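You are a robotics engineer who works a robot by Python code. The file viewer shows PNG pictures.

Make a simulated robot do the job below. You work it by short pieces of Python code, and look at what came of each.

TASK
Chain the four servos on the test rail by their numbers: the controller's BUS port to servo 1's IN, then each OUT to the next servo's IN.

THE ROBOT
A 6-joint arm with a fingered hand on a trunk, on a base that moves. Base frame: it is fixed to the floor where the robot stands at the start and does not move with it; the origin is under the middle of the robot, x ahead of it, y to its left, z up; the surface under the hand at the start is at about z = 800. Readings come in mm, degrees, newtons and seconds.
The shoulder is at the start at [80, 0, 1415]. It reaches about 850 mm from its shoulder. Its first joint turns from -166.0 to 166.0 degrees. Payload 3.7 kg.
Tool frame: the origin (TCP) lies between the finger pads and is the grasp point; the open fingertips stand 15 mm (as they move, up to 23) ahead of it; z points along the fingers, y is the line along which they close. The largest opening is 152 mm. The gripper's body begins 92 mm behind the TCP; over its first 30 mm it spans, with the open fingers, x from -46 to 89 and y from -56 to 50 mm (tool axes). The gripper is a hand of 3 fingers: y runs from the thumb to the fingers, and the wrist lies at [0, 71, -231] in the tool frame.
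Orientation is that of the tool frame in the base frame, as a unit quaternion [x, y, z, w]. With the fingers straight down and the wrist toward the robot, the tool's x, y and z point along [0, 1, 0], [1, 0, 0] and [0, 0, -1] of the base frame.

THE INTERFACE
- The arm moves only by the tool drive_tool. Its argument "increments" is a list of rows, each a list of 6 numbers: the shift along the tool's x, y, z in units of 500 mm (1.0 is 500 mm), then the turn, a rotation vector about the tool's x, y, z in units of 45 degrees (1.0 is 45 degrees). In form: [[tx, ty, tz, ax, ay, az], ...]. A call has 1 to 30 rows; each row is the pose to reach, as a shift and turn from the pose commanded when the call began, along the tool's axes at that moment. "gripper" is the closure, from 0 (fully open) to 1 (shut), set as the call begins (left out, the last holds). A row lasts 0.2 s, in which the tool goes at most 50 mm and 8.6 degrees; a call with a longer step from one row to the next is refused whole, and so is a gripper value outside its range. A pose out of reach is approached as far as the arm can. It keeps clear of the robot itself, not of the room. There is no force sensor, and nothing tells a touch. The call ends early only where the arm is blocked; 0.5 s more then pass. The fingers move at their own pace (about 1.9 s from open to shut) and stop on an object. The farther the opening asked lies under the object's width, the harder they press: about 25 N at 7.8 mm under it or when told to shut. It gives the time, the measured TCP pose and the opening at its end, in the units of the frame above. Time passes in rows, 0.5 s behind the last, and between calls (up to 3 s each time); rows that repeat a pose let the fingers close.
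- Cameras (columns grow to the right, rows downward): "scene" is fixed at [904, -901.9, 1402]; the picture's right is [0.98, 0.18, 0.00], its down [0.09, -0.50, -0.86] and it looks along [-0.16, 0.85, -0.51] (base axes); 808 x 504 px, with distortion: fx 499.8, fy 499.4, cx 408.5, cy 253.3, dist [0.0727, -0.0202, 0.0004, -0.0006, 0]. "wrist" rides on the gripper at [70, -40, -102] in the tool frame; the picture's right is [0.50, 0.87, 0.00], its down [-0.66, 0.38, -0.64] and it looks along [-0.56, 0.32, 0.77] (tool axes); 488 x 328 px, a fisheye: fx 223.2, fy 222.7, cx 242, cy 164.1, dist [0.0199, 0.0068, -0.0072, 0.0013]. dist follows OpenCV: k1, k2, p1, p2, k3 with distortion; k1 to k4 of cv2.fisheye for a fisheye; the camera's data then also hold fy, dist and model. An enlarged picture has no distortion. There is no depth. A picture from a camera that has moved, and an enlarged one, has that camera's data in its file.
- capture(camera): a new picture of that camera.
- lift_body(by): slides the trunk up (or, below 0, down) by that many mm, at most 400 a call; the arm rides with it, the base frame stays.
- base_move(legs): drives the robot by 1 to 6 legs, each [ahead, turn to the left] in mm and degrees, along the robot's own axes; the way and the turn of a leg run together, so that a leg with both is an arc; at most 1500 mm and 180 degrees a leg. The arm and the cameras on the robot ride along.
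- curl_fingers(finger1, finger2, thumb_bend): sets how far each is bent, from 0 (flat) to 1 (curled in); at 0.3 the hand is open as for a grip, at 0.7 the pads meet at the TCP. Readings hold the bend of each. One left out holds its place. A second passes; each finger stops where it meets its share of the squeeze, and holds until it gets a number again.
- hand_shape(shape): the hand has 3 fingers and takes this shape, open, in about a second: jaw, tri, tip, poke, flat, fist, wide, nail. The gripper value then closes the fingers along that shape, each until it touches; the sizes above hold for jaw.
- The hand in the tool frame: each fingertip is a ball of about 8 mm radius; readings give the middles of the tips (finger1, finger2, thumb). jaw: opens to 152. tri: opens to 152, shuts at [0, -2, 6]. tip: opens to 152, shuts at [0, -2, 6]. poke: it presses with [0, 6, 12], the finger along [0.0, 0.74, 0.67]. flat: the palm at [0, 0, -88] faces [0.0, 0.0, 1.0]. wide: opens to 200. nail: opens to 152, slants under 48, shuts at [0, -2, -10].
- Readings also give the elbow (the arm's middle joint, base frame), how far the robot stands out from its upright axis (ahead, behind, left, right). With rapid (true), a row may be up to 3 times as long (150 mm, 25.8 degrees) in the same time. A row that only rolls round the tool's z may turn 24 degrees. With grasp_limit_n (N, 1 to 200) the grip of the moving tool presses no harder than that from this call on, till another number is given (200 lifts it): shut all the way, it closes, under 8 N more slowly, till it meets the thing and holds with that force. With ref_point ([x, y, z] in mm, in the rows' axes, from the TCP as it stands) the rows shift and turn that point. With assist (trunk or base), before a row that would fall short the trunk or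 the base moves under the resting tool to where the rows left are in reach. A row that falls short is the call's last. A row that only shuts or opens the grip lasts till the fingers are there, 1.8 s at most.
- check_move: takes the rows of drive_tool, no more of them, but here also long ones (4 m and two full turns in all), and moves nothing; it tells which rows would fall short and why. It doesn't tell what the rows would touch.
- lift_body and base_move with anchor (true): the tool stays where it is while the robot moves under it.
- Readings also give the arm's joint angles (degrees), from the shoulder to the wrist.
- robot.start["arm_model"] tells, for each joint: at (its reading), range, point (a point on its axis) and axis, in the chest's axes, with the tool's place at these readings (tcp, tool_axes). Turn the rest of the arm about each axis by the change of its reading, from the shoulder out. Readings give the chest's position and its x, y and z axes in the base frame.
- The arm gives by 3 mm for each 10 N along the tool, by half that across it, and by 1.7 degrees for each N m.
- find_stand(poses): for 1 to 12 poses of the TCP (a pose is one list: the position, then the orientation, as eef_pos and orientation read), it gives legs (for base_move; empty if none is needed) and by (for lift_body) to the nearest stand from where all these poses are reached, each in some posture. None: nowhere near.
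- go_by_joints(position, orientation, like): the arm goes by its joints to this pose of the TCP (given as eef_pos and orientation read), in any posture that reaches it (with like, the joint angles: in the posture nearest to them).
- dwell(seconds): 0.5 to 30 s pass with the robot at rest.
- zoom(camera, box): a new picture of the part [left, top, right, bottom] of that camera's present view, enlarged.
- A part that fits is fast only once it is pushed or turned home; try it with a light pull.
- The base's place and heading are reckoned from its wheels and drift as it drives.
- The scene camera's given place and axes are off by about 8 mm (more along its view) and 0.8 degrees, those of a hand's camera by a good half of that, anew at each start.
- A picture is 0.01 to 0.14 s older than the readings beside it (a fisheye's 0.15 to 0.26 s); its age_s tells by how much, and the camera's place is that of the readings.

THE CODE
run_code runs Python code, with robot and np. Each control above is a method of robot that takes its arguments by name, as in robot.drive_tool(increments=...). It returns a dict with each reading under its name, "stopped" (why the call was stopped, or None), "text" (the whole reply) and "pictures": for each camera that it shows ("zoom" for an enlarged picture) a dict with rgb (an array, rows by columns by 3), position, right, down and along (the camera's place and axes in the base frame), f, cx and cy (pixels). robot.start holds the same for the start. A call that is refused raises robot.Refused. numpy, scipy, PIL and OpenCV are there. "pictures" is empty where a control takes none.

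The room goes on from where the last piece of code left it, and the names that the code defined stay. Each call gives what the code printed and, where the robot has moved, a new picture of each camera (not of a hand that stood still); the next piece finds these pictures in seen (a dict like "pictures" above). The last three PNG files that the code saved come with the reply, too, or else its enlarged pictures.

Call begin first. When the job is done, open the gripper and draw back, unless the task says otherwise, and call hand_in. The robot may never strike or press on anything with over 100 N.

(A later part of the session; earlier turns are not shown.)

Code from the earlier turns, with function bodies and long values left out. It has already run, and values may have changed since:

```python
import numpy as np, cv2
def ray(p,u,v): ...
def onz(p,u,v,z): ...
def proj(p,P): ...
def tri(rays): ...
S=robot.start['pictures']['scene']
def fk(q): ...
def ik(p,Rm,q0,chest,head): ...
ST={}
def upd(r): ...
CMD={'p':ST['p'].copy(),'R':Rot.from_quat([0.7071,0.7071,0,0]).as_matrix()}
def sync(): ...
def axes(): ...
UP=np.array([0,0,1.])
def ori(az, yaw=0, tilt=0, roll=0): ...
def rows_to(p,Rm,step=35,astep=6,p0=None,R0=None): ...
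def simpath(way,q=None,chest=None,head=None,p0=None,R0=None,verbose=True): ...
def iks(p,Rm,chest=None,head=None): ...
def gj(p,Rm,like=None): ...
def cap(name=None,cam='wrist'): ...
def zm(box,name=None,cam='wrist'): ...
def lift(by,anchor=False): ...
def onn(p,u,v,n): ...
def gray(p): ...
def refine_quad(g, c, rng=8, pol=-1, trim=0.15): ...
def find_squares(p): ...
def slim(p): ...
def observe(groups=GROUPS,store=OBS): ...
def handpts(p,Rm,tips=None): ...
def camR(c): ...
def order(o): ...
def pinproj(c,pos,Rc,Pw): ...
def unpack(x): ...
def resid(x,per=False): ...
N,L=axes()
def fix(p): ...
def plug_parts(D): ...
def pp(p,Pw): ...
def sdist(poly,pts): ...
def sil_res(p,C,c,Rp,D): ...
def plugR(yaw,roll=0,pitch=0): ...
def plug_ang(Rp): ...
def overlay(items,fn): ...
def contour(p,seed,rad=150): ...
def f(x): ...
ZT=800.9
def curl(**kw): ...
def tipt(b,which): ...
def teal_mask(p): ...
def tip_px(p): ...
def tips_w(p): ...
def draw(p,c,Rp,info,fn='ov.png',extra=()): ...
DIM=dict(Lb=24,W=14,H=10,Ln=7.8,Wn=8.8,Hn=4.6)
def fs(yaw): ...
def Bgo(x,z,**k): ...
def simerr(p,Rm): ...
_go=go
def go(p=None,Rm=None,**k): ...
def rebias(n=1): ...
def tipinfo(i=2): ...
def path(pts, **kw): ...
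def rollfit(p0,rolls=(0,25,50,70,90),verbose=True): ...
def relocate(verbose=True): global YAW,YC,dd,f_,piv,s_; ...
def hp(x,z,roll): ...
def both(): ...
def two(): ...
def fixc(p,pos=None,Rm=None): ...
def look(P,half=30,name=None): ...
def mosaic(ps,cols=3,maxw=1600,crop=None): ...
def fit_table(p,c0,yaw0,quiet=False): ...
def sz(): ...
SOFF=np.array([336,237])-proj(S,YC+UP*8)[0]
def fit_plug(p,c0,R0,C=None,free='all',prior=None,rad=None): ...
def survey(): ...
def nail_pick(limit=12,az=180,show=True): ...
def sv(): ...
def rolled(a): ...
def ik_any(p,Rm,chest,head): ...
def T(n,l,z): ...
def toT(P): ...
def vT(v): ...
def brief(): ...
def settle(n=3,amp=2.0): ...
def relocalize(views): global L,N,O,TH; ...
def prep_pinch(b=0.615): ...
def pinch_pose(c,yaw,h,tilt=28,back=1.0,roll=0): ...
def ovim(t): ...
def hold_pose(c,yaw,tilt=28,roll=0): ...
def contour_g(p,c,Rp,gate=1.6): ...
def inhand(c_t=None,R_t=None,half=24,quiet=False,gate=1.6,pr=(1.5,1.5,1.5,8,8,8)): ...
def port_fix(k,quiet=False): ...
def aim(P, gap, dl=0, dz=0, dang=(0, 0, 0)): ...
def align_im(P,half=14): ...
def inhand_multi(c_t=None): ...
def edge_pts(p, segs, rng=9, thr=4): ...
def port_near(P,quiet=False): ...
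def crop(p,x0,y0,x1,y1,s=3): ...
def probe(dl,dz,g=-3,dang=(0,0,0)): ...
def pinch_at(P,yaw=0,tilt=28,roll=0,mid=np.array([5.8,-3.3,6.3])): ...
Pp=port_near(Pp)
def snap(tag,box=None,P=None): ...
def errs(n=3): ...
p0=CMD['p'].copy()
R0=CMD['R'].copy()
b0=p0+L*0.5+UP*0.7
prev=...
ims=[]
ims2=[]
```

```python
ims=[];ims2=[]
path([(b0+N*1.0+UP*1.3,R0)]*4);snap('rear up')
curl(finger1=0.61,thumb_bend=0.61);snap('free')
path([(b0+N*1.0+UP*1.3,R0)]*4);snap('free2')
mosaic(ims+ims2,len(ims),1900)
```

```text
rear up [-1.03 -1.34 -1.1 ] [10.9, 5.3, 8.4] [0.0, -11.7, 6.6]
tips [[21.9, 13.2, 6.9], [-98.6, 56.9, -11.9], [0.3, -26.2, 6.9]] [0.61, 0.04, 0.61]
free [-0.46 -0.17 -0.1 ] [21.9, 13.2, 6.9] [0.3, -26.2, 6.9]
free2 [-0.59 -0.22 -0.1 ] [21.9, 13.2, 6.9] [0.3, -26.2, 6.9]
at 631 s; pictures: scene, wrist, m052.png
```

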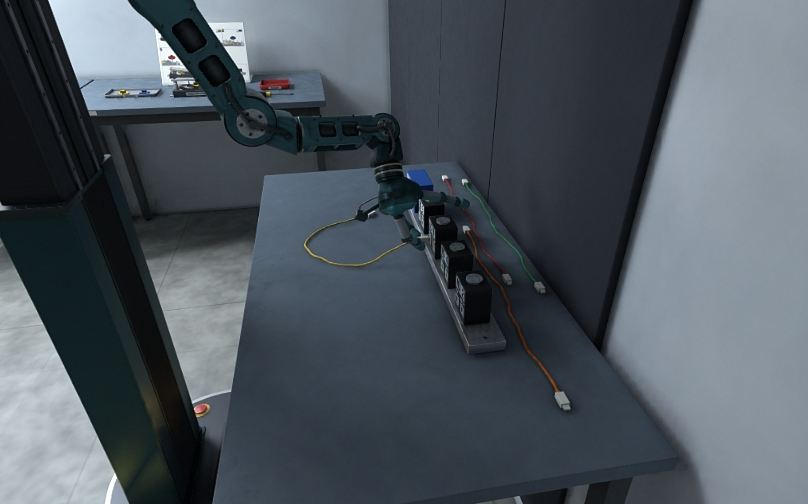

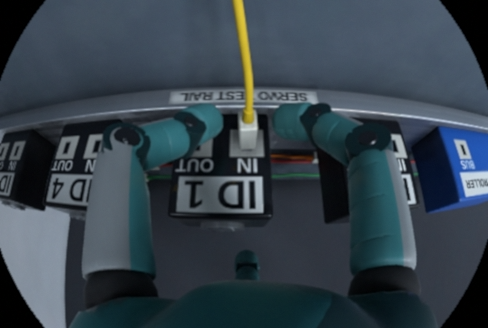

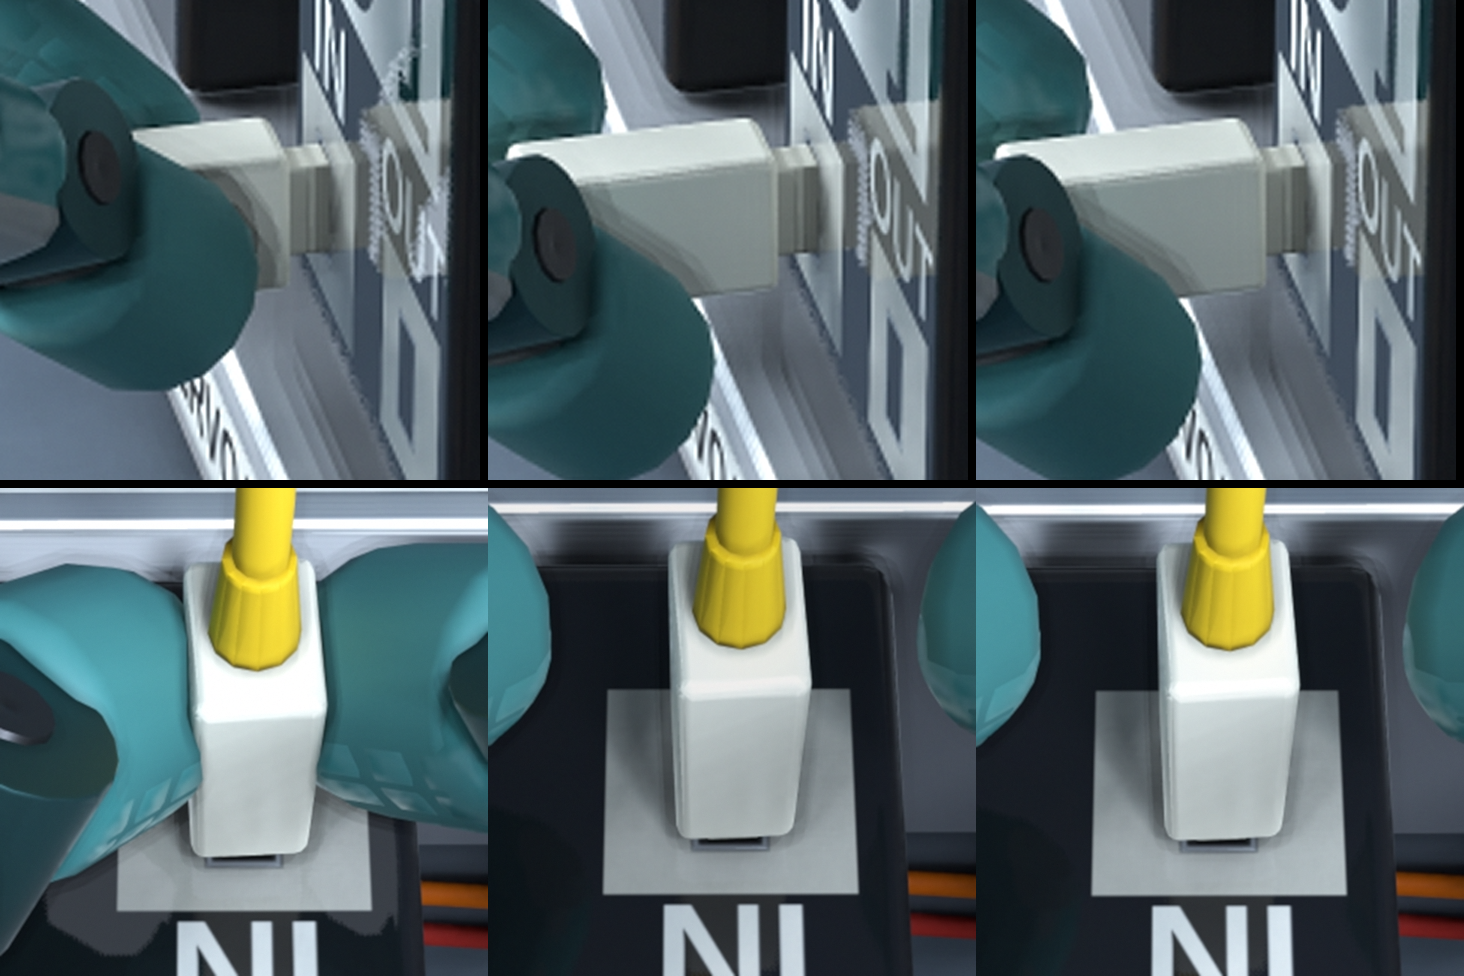

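```python
go(CMD['p']-N*15+UP*35,step=12,quiet=True)
go(CMD['p']-N*60+UP*60,step=25,hold=1)
w=cap();s0=cap(cam='scene')
uv=proj(S,T(640,-10,807))[0];print(uv,SOFF)
mosaic([zm([uv[0]-60,uv[1]-45,uv[0]+60,uv[1]+45],cam='scene'),look(T(640,-10,807),70),look(Pp-N*10,30)],3,1900)
```

```text
tcp(T) [ 632.71 -225.21  952.5 ] err [-0.23 -1.77  0.9 ] 0.13 deg q [ -15.5    4.2    0.   105.7  -36.7 -110.6  -48.9] open 29.4
[374.01 224.54] [ 8.79 -8.13]
at 634 s; pictures: scene, wrist, m053.png
```

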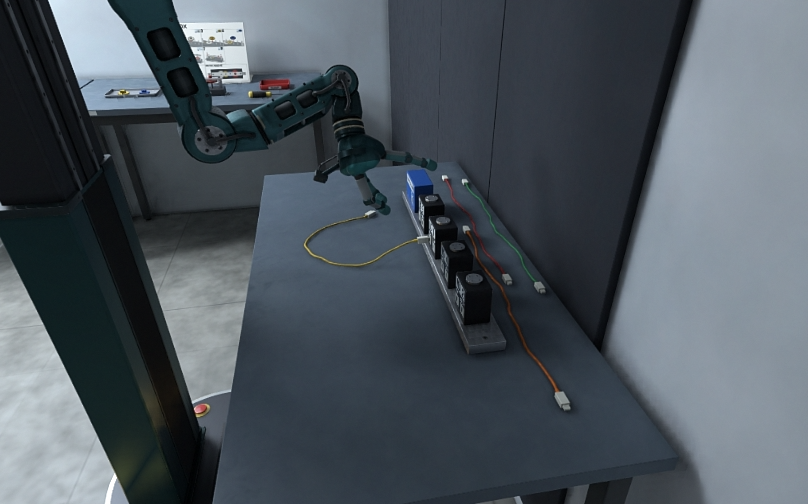

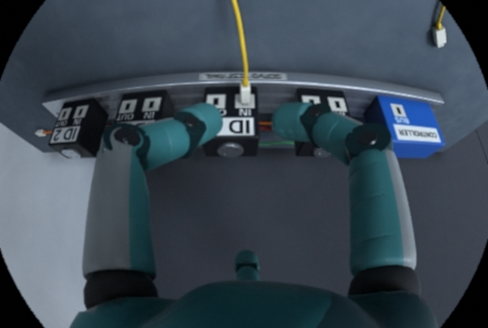

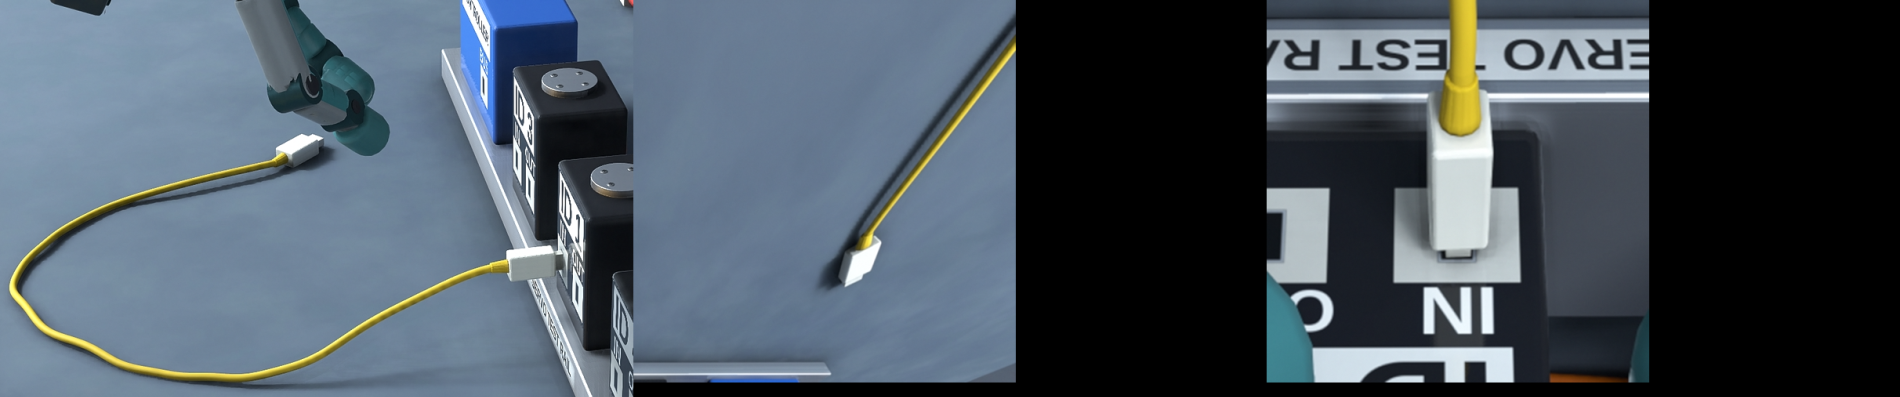

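```python
wf=fixc(seen['wrist']);Y=onz(wf,440,37,ZT+8);print(toT(Y))
go(*pinch_pose(Y,10,90),hold=2)
p=look(Y,45);mosaic([p,cap()],2,1900)
```

```text
[615.28   5.91 808.9 ]
tcp(T) [619.21   6.55 900.9 ] err [ 0.39 -0.01  0.42] 0.29 deg q [ -46.6   20.1    0.    72.   -31.1 -107.5  -20.2] open 29.4
at 636 s; pictures: scene, wrist, m054.png
```

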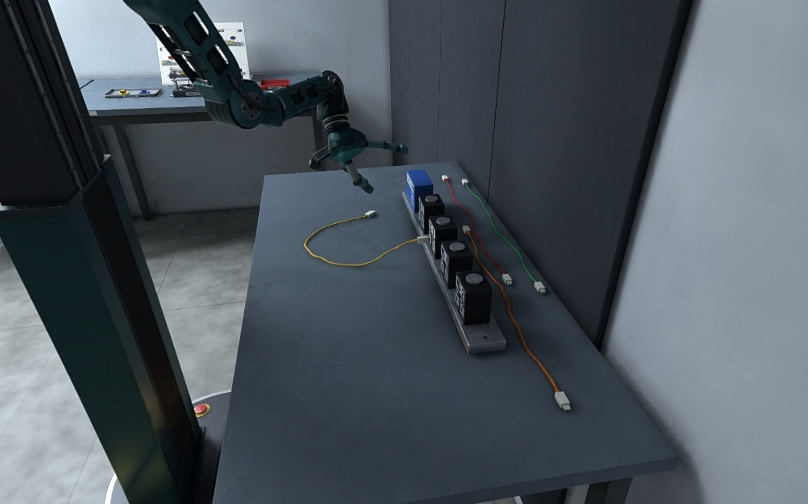

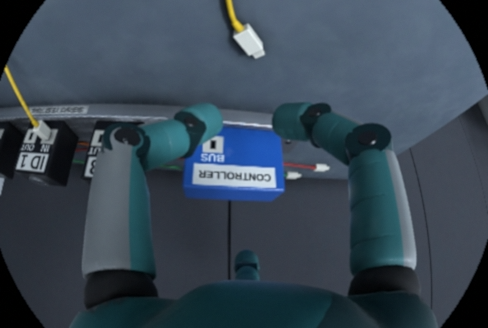

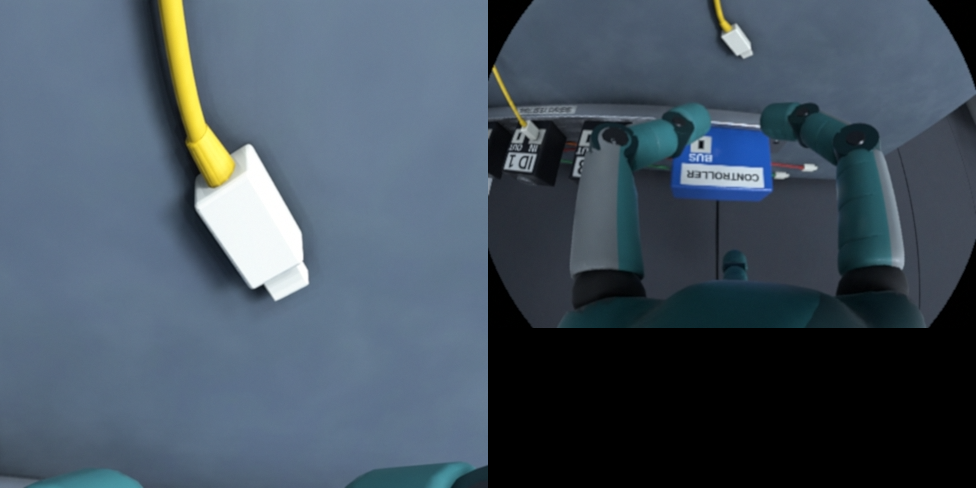

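```python
def fit_any(p,c0,yaw0,rolls=(-60,-30,0,30,60,90),zprior=3,quiet=False):
    C=contour(p,pp(p,c0[None])[0],25*p['f']/np.linalg.norm(c0-p['position']))
    cc=onz(p,*C.mean(0),c0[2]);res=[]
    for roll in rolls:
        c,Rp,info=fit_plug(p,cc,plugR(yaw0,roll),C=C,prior=[30,30,zprior,40,40,60]);res.append((info['inl']-info['med'],c,Rp,info))
    res.sort(key=lambda r:-r[0])
    if not quiet:
        for r in res[:3]:print(toT(r[1]),plug_ang(r[2]),r[3]['med'],r[3]['inl'],'low',round(min((r[1]+plug_parts(DIM)[0]@r[2].T)[:,2])-ZT,1))
    return res[0][1:]
c,Rp,info=fit_any(p,Y,40)
a=ovim((p,c,Rp,info))
go(*pinch_pose(c,35,45),hold=2)
p=look(c,28);c,Rp,info=fit_any(p,c,plug_ang(Rp)[0])
mosaic([a,ovim((p,c,Rp,info))],2,1900)
```

```text
[614.72   7.74 805.4 ] [41.57 -0.62 -0.93] 0.026 0.98 low -0.7
[614.71   7.74 805.42] [41.57 -0.69 -0.94] 0.027 0.98 low -0.7
[614.71   7.74 805.41] [41.57 -0.65 -0.93] 0.027 0.98 low -0.7
tcp(T) [617.82   9.02 854.5 ] err [ 0.16 -0.8  -0.98] 0.50 deg q [-44.   14.7   0.   70.5 -34.2 -86.9 -40.3] open 29.4
[615.4    8.55 804.99] [41.68 -0.19 -0.38] 0.036 0.8 low -1.0
[615.41   8.56 804.98] [41.68 -0.17 -0.37] 0.036 0.8 low -1.0
[615.41   8.56 804.97] [41.69 -0.16 -0.36] 0.036 0.8 low -1.0
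at 638 s; pictures: scene, wrist, m055.png
```

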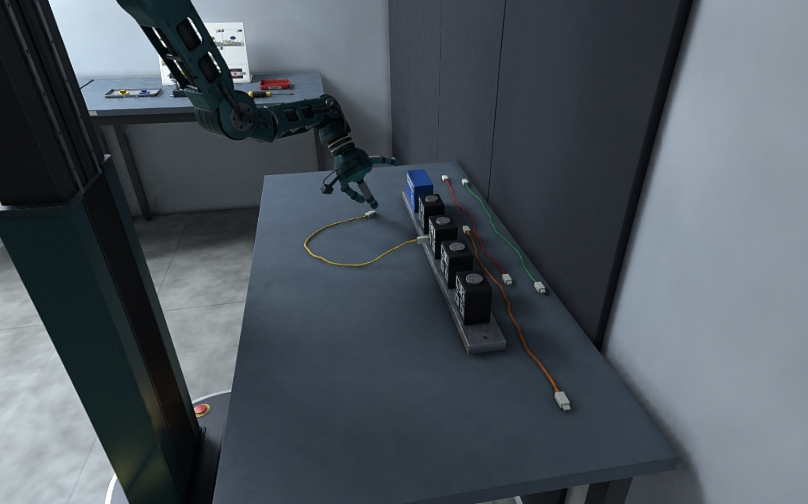

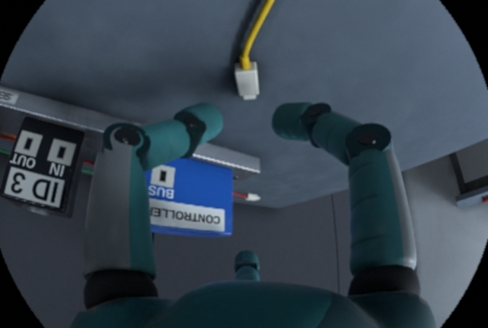

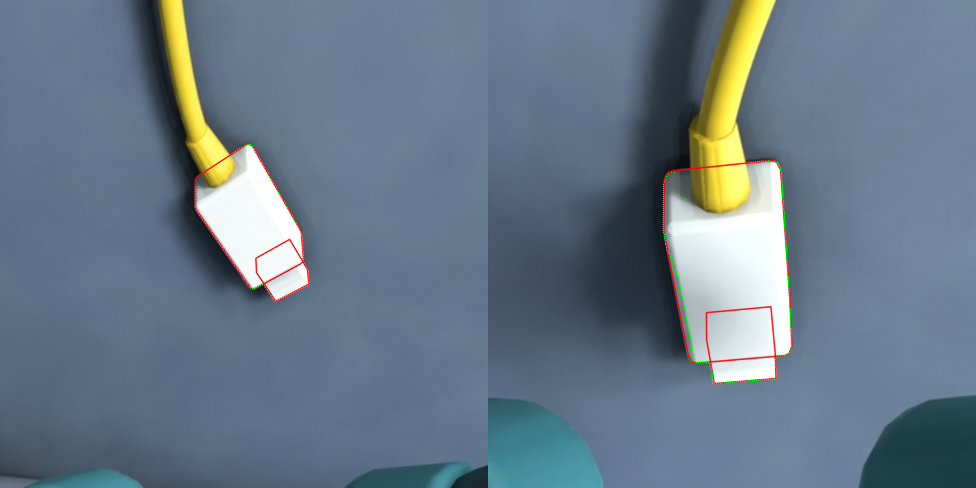

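```python
YC=c.copy();YC[2]=ZT+5;YAW=41.7
for pos,yaw in (((615,8),42),((560,60),60),((520,100),75),((480,130),85)):
    for roll in (0,-45,-60):
        print(pos,yaw,roll,simerr(T(pos[0],pos[1],ZT+25),ori(180,yaw,0,roll)))
```

```text
(615, 8) 42 0 (3.2001852904749834e-12, array([-43.94,  32.61,   0.  ,  35.72, -41.74, -74.74, -74.31]))
(615, 8) 42 -45 (59.17610658210386, array([-60.03,  35.89,   0.  ,  13.5 , -72.62, -88.06, -43.89]))
(615, 8) 42 -60 (90.1250554689815, array([-62.94,  33.6 ,   0.  ,  13.5 , -79.48, -93.38, -42.22]))
(560, 60) 60 0 (5.980272742543549e-12, array([-53.83,  26.48,   0.  ,  47.02, -41.79, -73.48, -83.84]))
(560, 60) 60 -45 (43.39178788829991, array([-71.4 ,  33.67,   0.  ,  13.5 , -77.47, -85.99, -43.85]))
(560, 60) 60 -60 (74.35073303383935, array([-74.26,  31.17,   0.  ,  13.5 , -84.3 , -91.66, -41.34]))
(520, 100) 75 0 (3.3976547885460675e-11, array([-60.9 ,  24.85,   0.  ,  49.87, -41.77, -69.29, -90.69]))
(520, 100) 75 -45 (33.3460057477312, array([-79.19,  32.11,   0.  ,  13.5 , -82.78, -82.7 , -43.73]))
(520, 100) 75 -60 (64.08884158753483, array([-81.91,  29.42,   0.  ,  13.5 , -89.78, -88.72, -40.41]))
(480, 130) 85 0 (1.4422911374930792e-12, array([-67.18,  24.22,   0.  ,  50.93, -41.55, -67.23, -93.89]))
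(480, 130) 85 -45 (28.832095061831087, array([-85.72,  31.38,   0.  ,  13.5 , -85.38, -81.12, -43.49]))
(480, 130) 85 -60 (59.5273095529211, array([-88.35,  28.61,   0.  ,  13.5 , -92.47, -87.33, -39.8 ]))
at 638 s; pictures: none, as the robot has not moved
```

```python
for dz in (-100,-160,-220):
  ch=ST['chest']+UP*dz
  for pos,yaw in (((615,8),42),((560,60),60),((500,110),80)):
    print(dz,pos,[ (lambda q: None if q is None else np.round(q).astype(int).tolist())(ik_any(T(pos[0],pos[1],ZT+h),ori(180,yaw,0,roll),ch,ST['head'])) for roll,h in ((0,0),(0,60),(-60,20))])
```

```text
-100 (615, 8) [[-44, 26, 0, 65, -40, -92, -89], [-44, 26, 0, 78, -41, -102, -98], None]
-100 (560, 60) [[-54, 22, 0, 71, -40, -89, -97], [-54, 23, 0, 84, -40, -98, -105], None]
-100 (500, 110) [[-64, 20, 0, 75, -38, -83, -106], [-64, 20, 0, 87, -38, -93, -113], None]
-160 (615, 8) [[-44, 26, 0, 78, -41, -102, -98], [-44, 28, 0, 87, -43, -110, -106], None]
-160 (560, 60) [[-54, 23, 0, 84, -40, -98, -105], [-54, 25, 0, 93, -42, -107, -113], [-76, 38, 0, 19, -90, -109, -58]]
-160 (500, 110) [[-64, 20, 0, 87, -38, -93, -113], [-64, 23, 0, 96, -39, -103, -121], [-87, 22, 0, 49, -97, -100, -73]]
-220 (615, 8) [[-44, 28, 0, 87, -43, -110, -106], None, [-64, 39, 0, 33, -93, -114, -75]]
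-220 (560, 60) [[-54, 25, 0, 93, -42, -107, -113], [-54, 29, 0, 99, -45, -115, -121], [-76, 26, 0, 56, -98, -107, -85]]
-220 (500, 110) [[-64, 23, 0, 96, -39, -103, -121], [-64, 28, 0, 103, -41, -111, -128], [-87, 18, 0, 70, -100, -97, -89]]
at 638 s; pictures: none, as the robot has not moved
```

```python
go(CMD['p']+UP*25,quiet=True)
go(YC+UP*75,ori(180,YAW,0),quiet=True)
G,Rm=nail_pick(limit=15,az=180)
mosaic([look(YC+UP*20,30),sz()],2,1900)
```

```text
plug [615.07   9.09 805.6 ] [42.06 -0.02 -0.32] fit 0.022 0.82 alt 0.488 0.43
plug [615.49   9.1  805.59] [41.97  0.16 -0.42] fit 0.026 0.78 alt 0.329 0.5
tcp(T) [610.19   9.84 808.8 ] err [-2.23 -2.68  8.9 ] 0.28 deg q [-44.7  41.7   0.   12.1 -45.3 -64.7 -63.3] open 42.6
time_s: 647.0
eef_pos: [569.5, 232.7, 808.8]
orientation: [-0.525, 0.851, -0.002, -0.001]
opening: 42.6
shape: nail
bend: [0.63, 0.64, 0.5]
fingertips: [[25.7, 15.0, -10.1], [-25.1, 15.5, -9.9], [-0.1, -29.9, -10.1]]
joint angles: [-44.7, 41.7, 0.0, 12.1, -45.3, -64.7, -63.3]
elbow: [427.8, 94.0, 1221.8]
out of reach, approached as far as the arm can: row 2 (row 2: the arm is stretched; short by 5.0 mm and 0.0 degrees)
joints allow a turn about the tool's z of: [0.0, 0.0]
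trunk travel left (down, up): [-815.0, 25.0]
robot x, y, heading: [252.3, -163.2, 21.2]
stands out: [504.0, 268.0, 367.0, 304.0]
chest position: [251.2, -166.8, 1453.6]
chest axes: [[0.9316, 0.3634, 0.0002], [-0.3634, 0.9316, 0.0001], [-0.0001, -0.0001, 1.0]]
Traceback (most recent call last):
  File "code108", line 3, in <module>
    G,Rm=nail_pick(limit=15,az=180)
         ~~~~~~~~~^^^^^^^^^^^^^^^^^
  File "code55", line 10, in nail_pick
    go(G+UP*12,Rm,step=10,quiet=True);go(G,Rm,step=4,hold=1,quiet=True)
                                      ~~^^^^^^^^^^^^^^^^^^^^^^^^^^^^^^^
  File "code27", line 13, in go
    return _go(p,Rm,**k)
  File "code10", line 13, in go
    brief();print(r['text']);sync();raise RuntimeError('stopped or short')
                                    ^^^^^^^^^^^^^^^^^^^^^^^^^^^^^^^^^^^^^^
RuntimeError: stopped or short
at 647 s; pictures: scene, wrist, 1116_zoom.png, 1118_zoom.png
```

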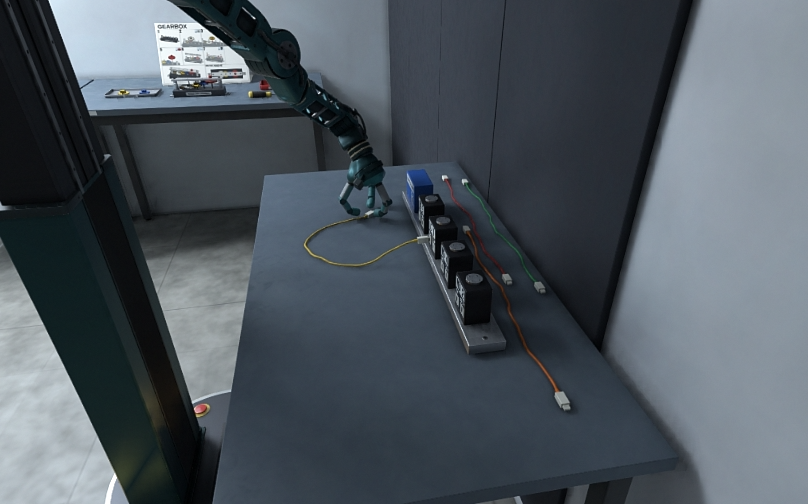

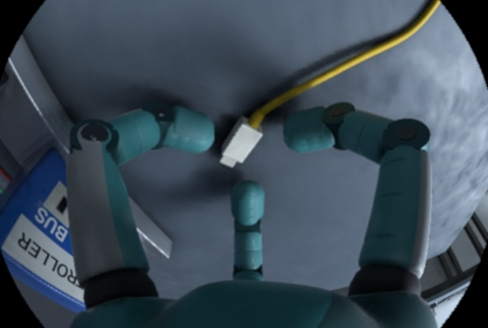

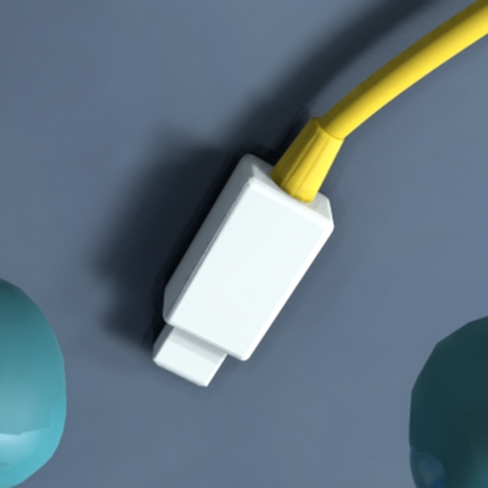

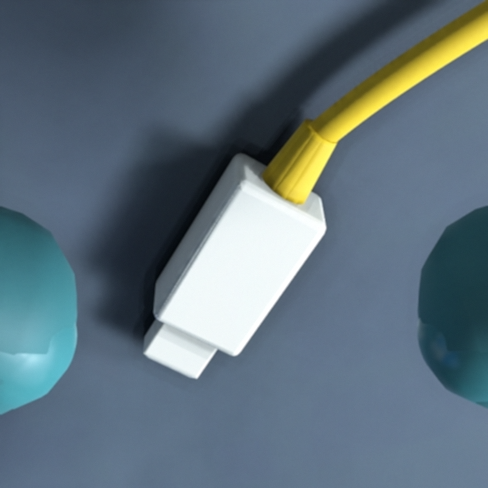

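```python
go(CMD['p']+UP*50,quiet=True)
lift(-160,anchor=True);sync();settle(3)
G,Rm=nail_pick(limit=15,az=180)
mosaic([look(YC+UP*20,30),sz()],2,1900)
```

```text
Traceback (most recent call last):
  File "code109", line 1, in <module>
    go(CMD['p']+UP*50,quiet=True)
    ~~^^^^^^^^^^^^^^^^^^^^^^^^^^^
  File "code27", line 12, in go
    if w>1: raise RuntimeError('not reachable in sim %.1f %s'%(w,q))
            ^^^^^^^^^^^^^^^^^^^^^^^^^^^^^^^^^^^^^^^^^^^^^^^^^^^^^^^^
RuntimeError: not reachable in sim 22.2 [-45.16  50.58   0.     2.   -44.83 -68.37 -64.1 ]
at 647 s; pictures: none, as the robot has not moved
```

```python
_go(CMD['p']+UP*50,CMD['R'],step=15)
lift(-160,anchor=True);sync();settle(3)
G,Rm=nail_pick(limit=15,az=180)
mosaic([look(YC+UP*20,30),sz()],2,1900)
```

```text
tcp(T) [610.35  11.07 859.7 ] err [0.16 1.23 0.9 ] 0.16 deg q [-44.7  28.1   0.   51.8 -40.2 -84.1 -81.7] open 42.6
tcp(T) [610.72  10.92 858.9 ] err [0.53 1.08 0.1 ] 0.00 deg q [ -44.7   28.2    0.    87.1  -43.5 -110.8 -105.2] open 42.6
chest [ 251.  -167.6 1294.2]
bias [-0.16  1.11 -0.07] [-0.02  0.02 -0.  ]
plug [614.57   8.34 805.59] [41.84  0.39 -0.68] fit 0.043 0.75 alt 0.319 0.46
plug [614.41   7.96 805.58] [42.18  0.38 -0.95] fit 0.043 0.75 alt 0.169 0.53
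[[12.4, 6.6, -10.5], [-12.1, 7.4, -11.1], [0.0, -17.8, -11.7]] 17.6
at 664 s; pictures: scene, wrist, m056.png
```

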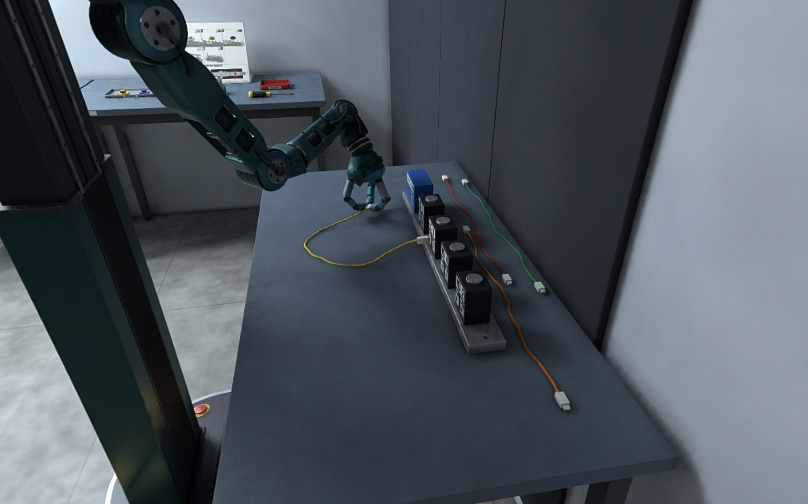

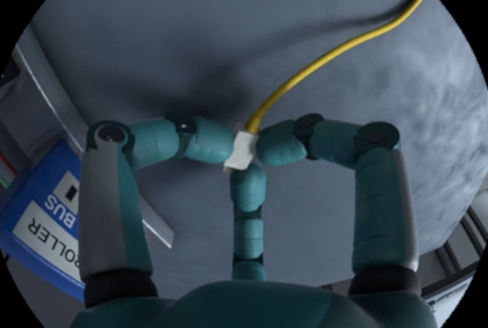

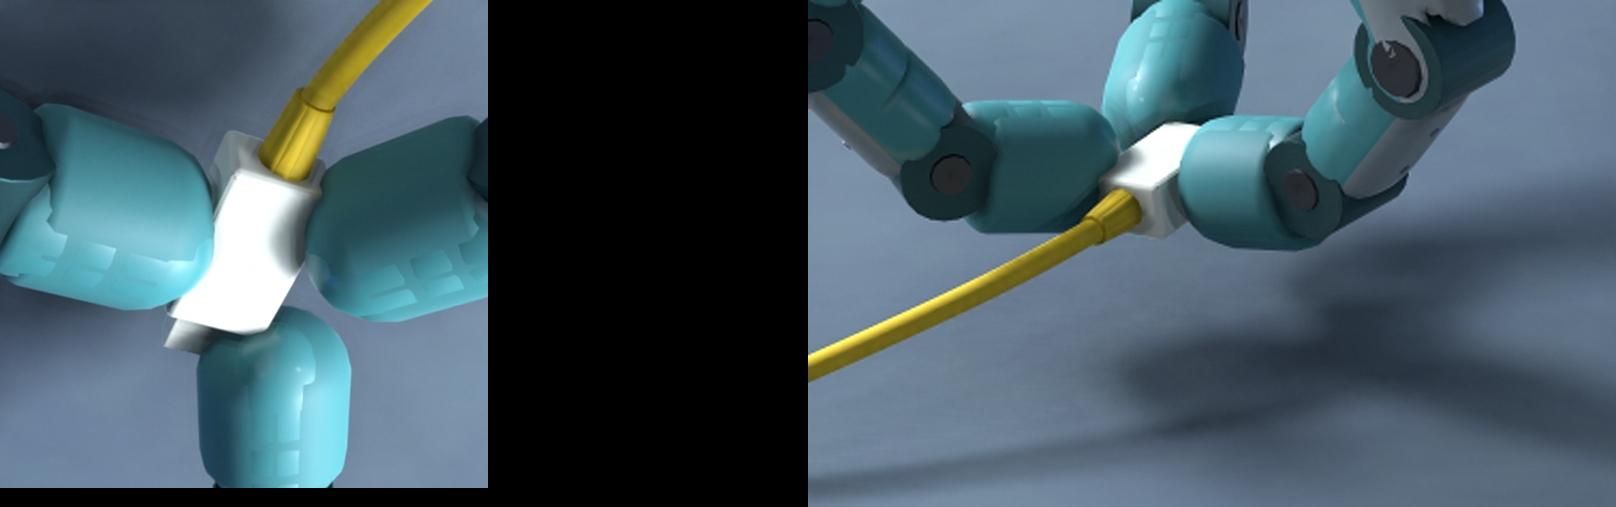

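```python
c0=CMD['p']+CMD['R']@np.array([0,-4.6,-7]);p=look(c0,20)
ov=[]
for roll in (0,-25,25,-45,45):
    ov.append(cv2.putText(ovim((p,c0,plugR(YAW,roll),None)),str(roll),(10,30),0,1,(255,255,0),2))
uv=proj(S,c0)[0]+SOFF
mosaic([p]+ov,3,1900);mosaic([zm([uv[0]-10,uv[1]-8,uv[0]+10,uv[1]+8],cam='scene')],1)
```

```text
at 664 s; pictures: m057.png, m058.png
```

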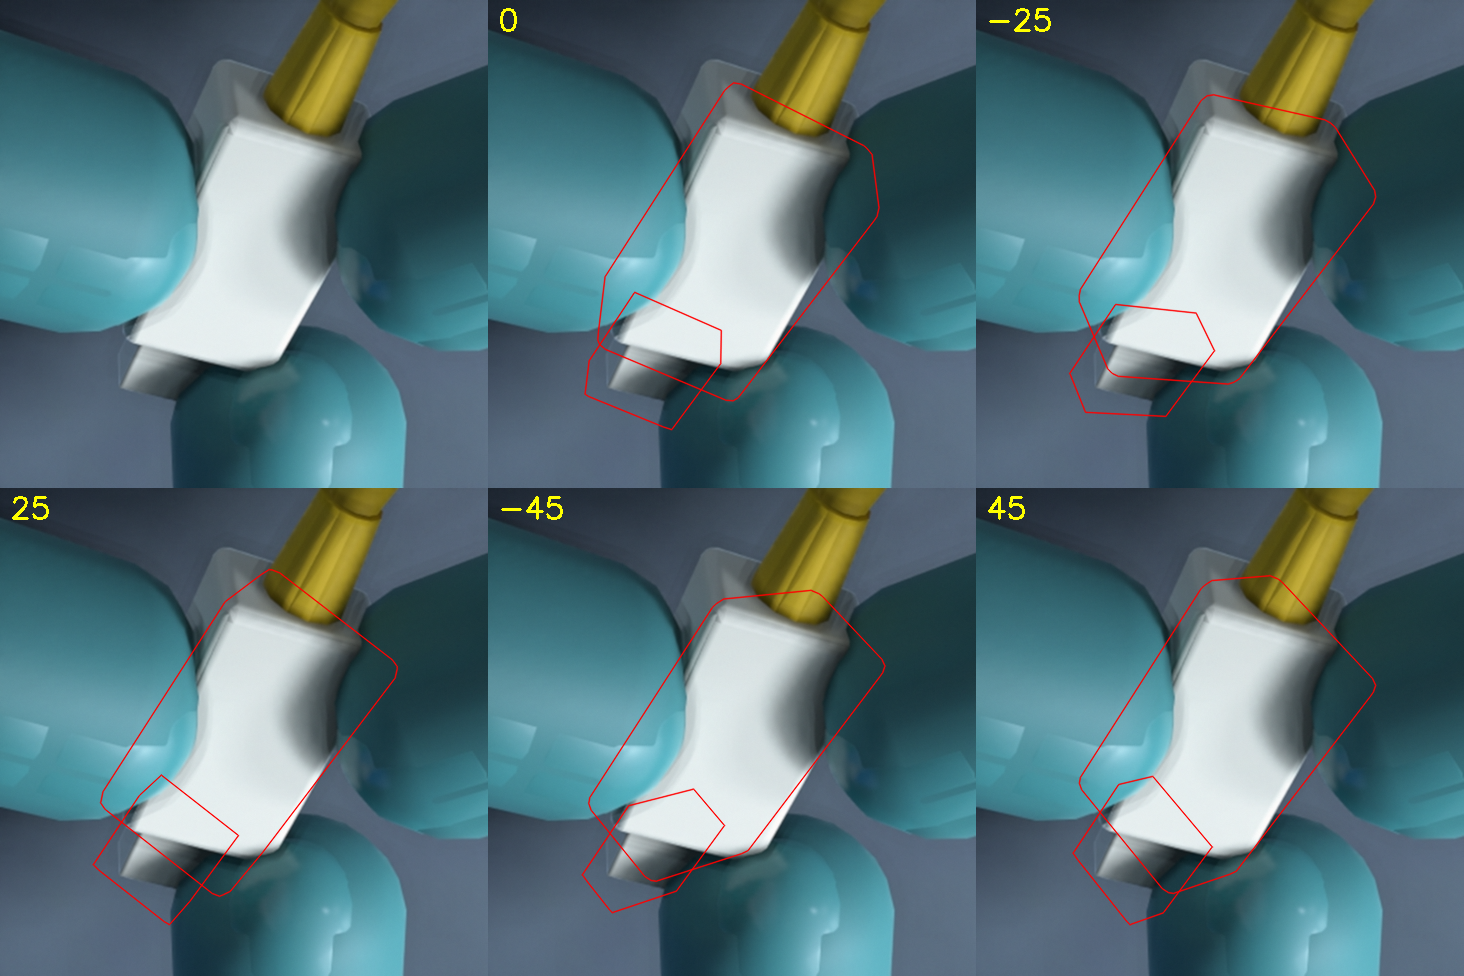

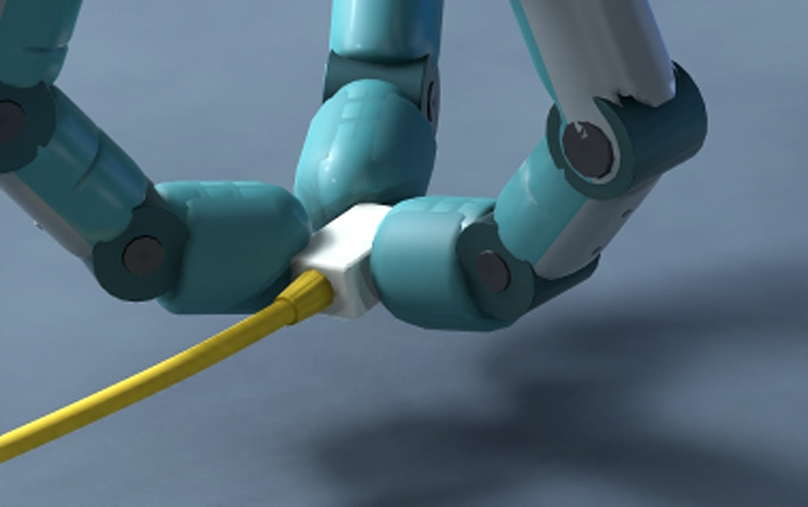

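```python
way=[(T(560,65,ZT+45),ori(180,60,0,-10)),(T(510,105,ZT+45),ori(180,75,0,-55)),(T(510,105,ZT+30),ori(180,75,0,-55))]
simpath(way)
for p_,R_ in way: go(p_,R_,step=15,astep=5,hold=1)
c0=CMD['p']+CMD['R']@np.array([0,-4.6,-5]);uv=proj(S,c0)[0]+SOFF
print(ST['r']['elbow'])
mosaic([zm([uv[0]-30,uv[1]-25,uv[0]+30,uv[1]+15],cam='scene'),look(c0,40)],2,1900)
```

```text
sim [560.   65.  845.9] q [ -59.49   23.92    0.     87.76  -51.92 -103.33 -107.27] worst 0.0 jump 5
  sim [510.  105.  845.9] q [-84.47  21.8    0.    60.4  -93.73 -99.97 -82.94] worst 0.0 jump 8
  sim [510.  105.  830.9] q [ -84.47   22.88    0.     55.22  -93.   -100.22  -78.78] worst 0.0 jump 5
tcp(T) [562.24  65.3  845.5 ] err [ 2.24  0.3  -0.4 ] 0.59 deg q [ -59.1   23.6    0.    88.4  -51.4 -103.1 -107.3] open 17.6
tcp(T) [510.55 105.37 847.1 ] err [0.55 0.37 1.2 ] 0.45 deg q [ -84.4   21.6    0.    61.   -93.6 -100.   -82.8] open 18.4
tcp(T) [510.07 104.7  831.1 ] err [ 0.07 -0.3   0.2 ] 0.50 deg q [ -84.4   22.6    0.    56.   -92.8 -100.3  -78.8] open 18.4
[280.2, 18.5, 993.1]
at 670 s; pictures: scene, wrist, m059.png
```

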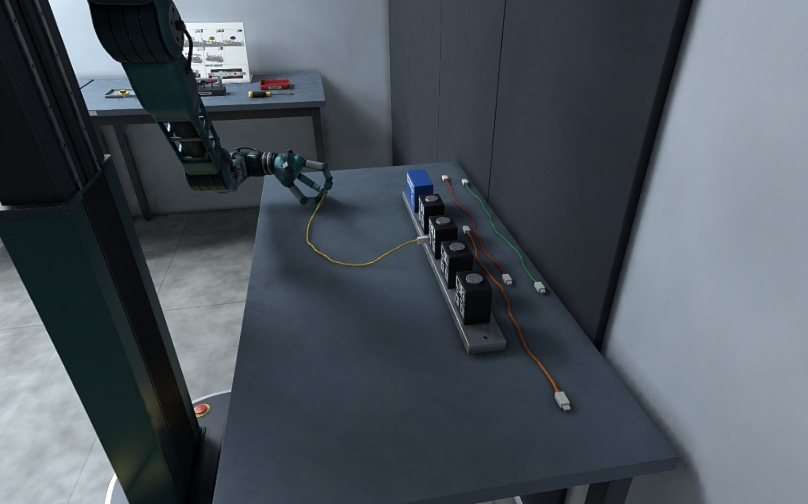

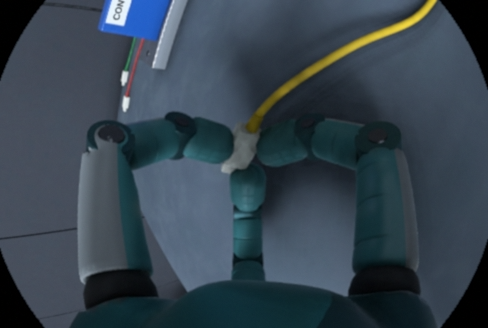

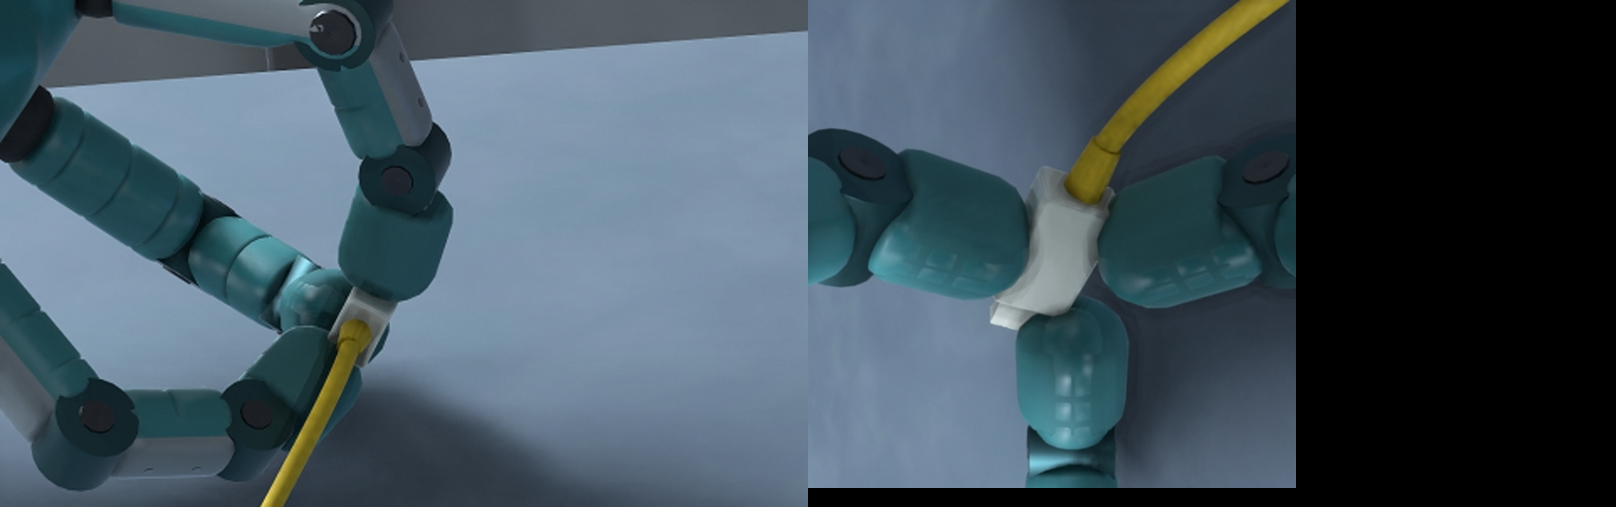

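```python
print(ST['r']['bend'],ST['r']['fingertips'])
box=[uv[0]-20,uv[1]-15,uv[0]+20,uv[1]+15]
curl(finger1=0.67,finger2=0.67)
mosaic([zm(box,cam='scene'),look(c0,40)],2,1900)
```

```text
[0.73, 0.73, 0.56] [[12.5, 7.2, -12.0], [-11.4, 7.4, -12.1], [0.5, -17.9, -12.1]]
tips [[9.8, 4.3, -3.9], [-7.3, 4.9, -4.3], [-0.3, -18.4, -11.9]] [0.72, 0.73, 0.56]
at 671 s; pictures: scene, wrist, m060.png
```

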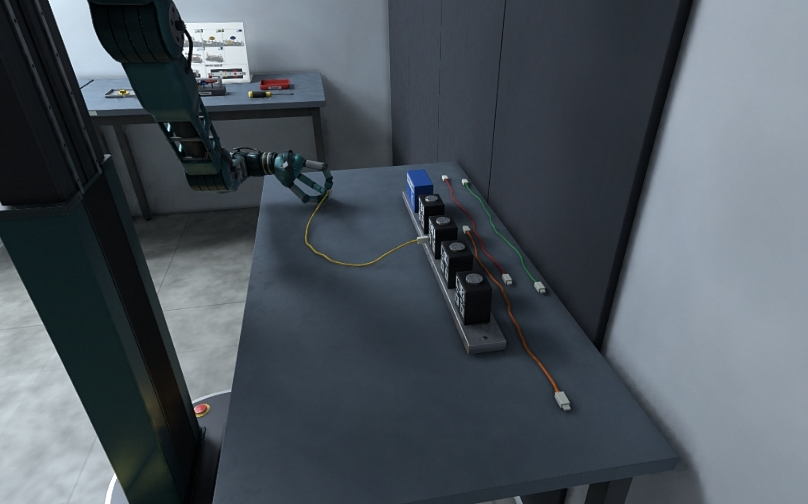

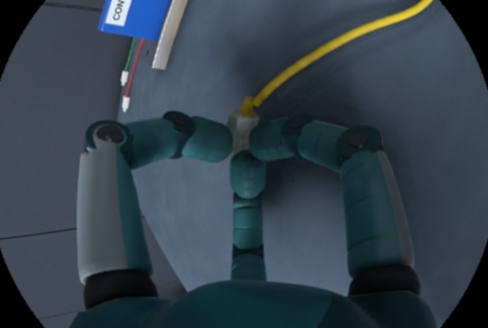

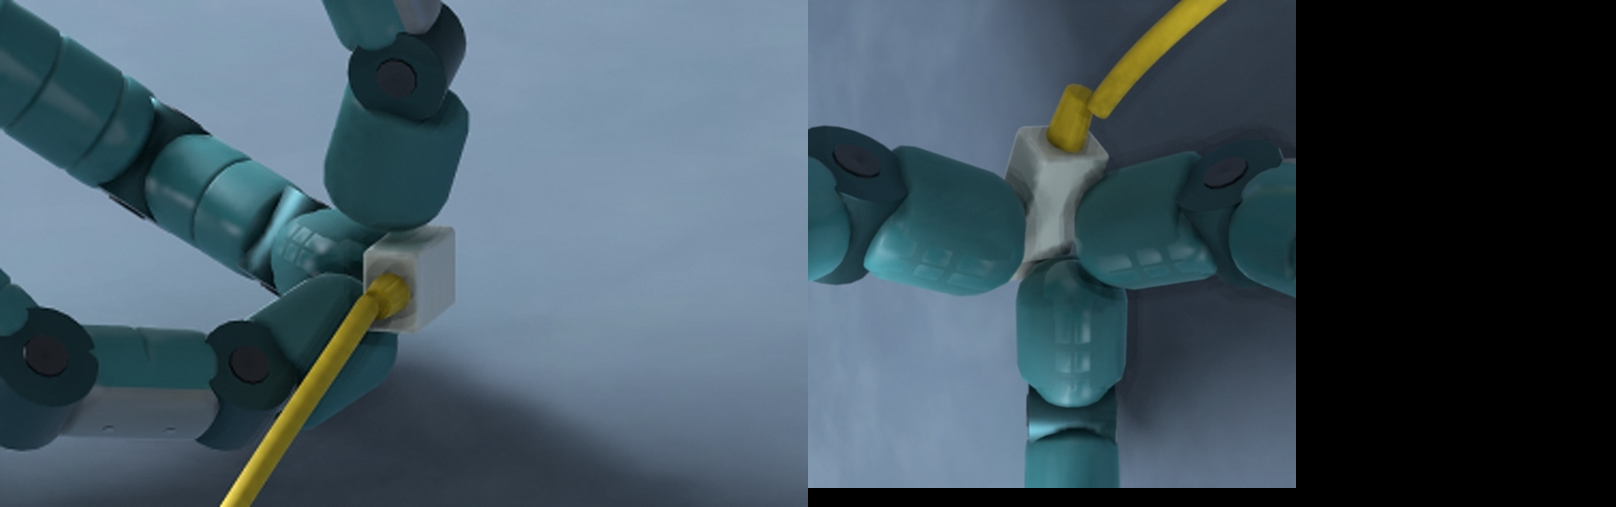

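```python
upd(robot.dwell(seconds=0.5));print(ST['r']['bend'],ST['r']['fingertips'])
mosaic([zm([uv[0]-30,uv[1]-20,uv[0]+30,uv[1]+25],cam='scene'),look(c0-UP*20,50)],2,1900)
```

```text
[0.65, 0.68, 0.56] [[17.6, 10.2, 2.1], [-14.5, 8.1, 0.8], [0.5, -17.9, -11.8]]
at 671 s; pictures: scene, wrist, m061.png
```

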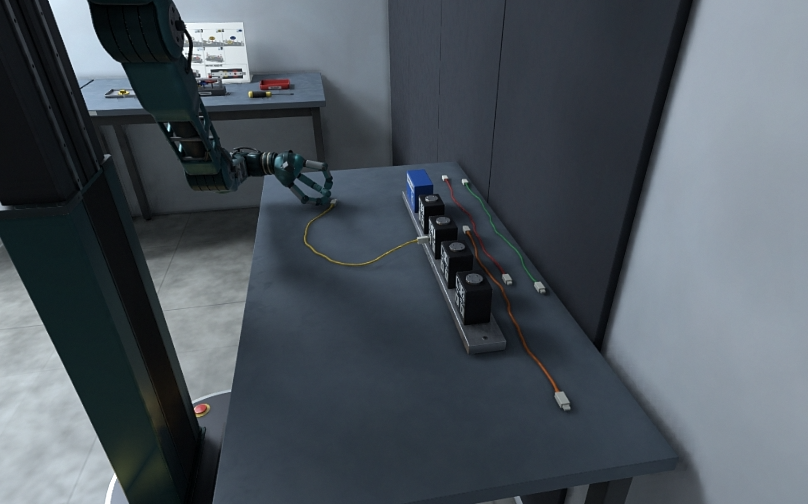

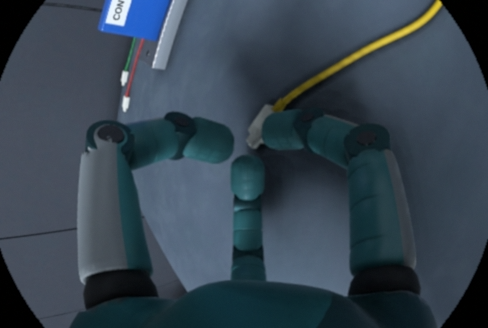

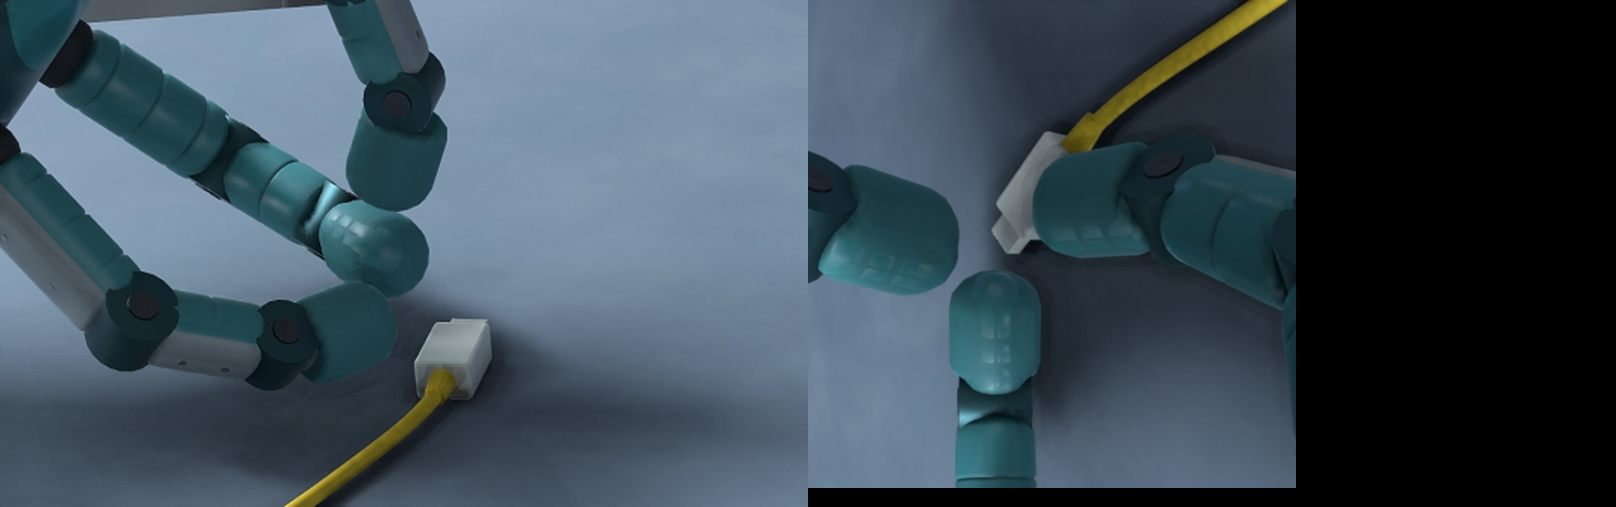

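```python
f_,s_=fs(75)
go(CMD['p']+s_*15+UP*35,step=15,quiet=True)
prep_pinch()
YC=T(517,105,ZT+7);YAW=70
go(*pinch_pose(YC,YAW,55),hold=2)
p,roll=relocate();print(roll)
c,Rp,info=fit_any(p,YC,YAW)
mosaic([ovim((p,c,Rp,info)),sz()],2,1900)
```

```text
tips [[23.1, 12.6, 6.0], [-97.4, 55.6, -9.3], [0.2, -25.8, 6.4]] [0.61, 0.06, 0.61]
tcp(T) [518.32 108.25 866.  ] err [ 0.11 -0.14  0.52] 0.14 deg q [ -58.4   14.1    0.   109.1  -33.6 -107.1  -77.6] open 29.7
plug [523.87  95.25 805.58] [73.89 -0.25 -1.14] fit 0.028 0.95 alt 0.981 0.32
0
[524.12  95.8  804.88] [74.03  0.22 -0.77] 0.028 0.96 low -1.2
[524.12  95.8  804.87] [74.04  0.24 -0.76] 0.028 0.96 low -1.2
[524.11  95.78 804.91] [74.03  0.18 -0.79] 0.029 0.96 low -1.2
at 679 s; pictures: scene, wrist, m062.png
```

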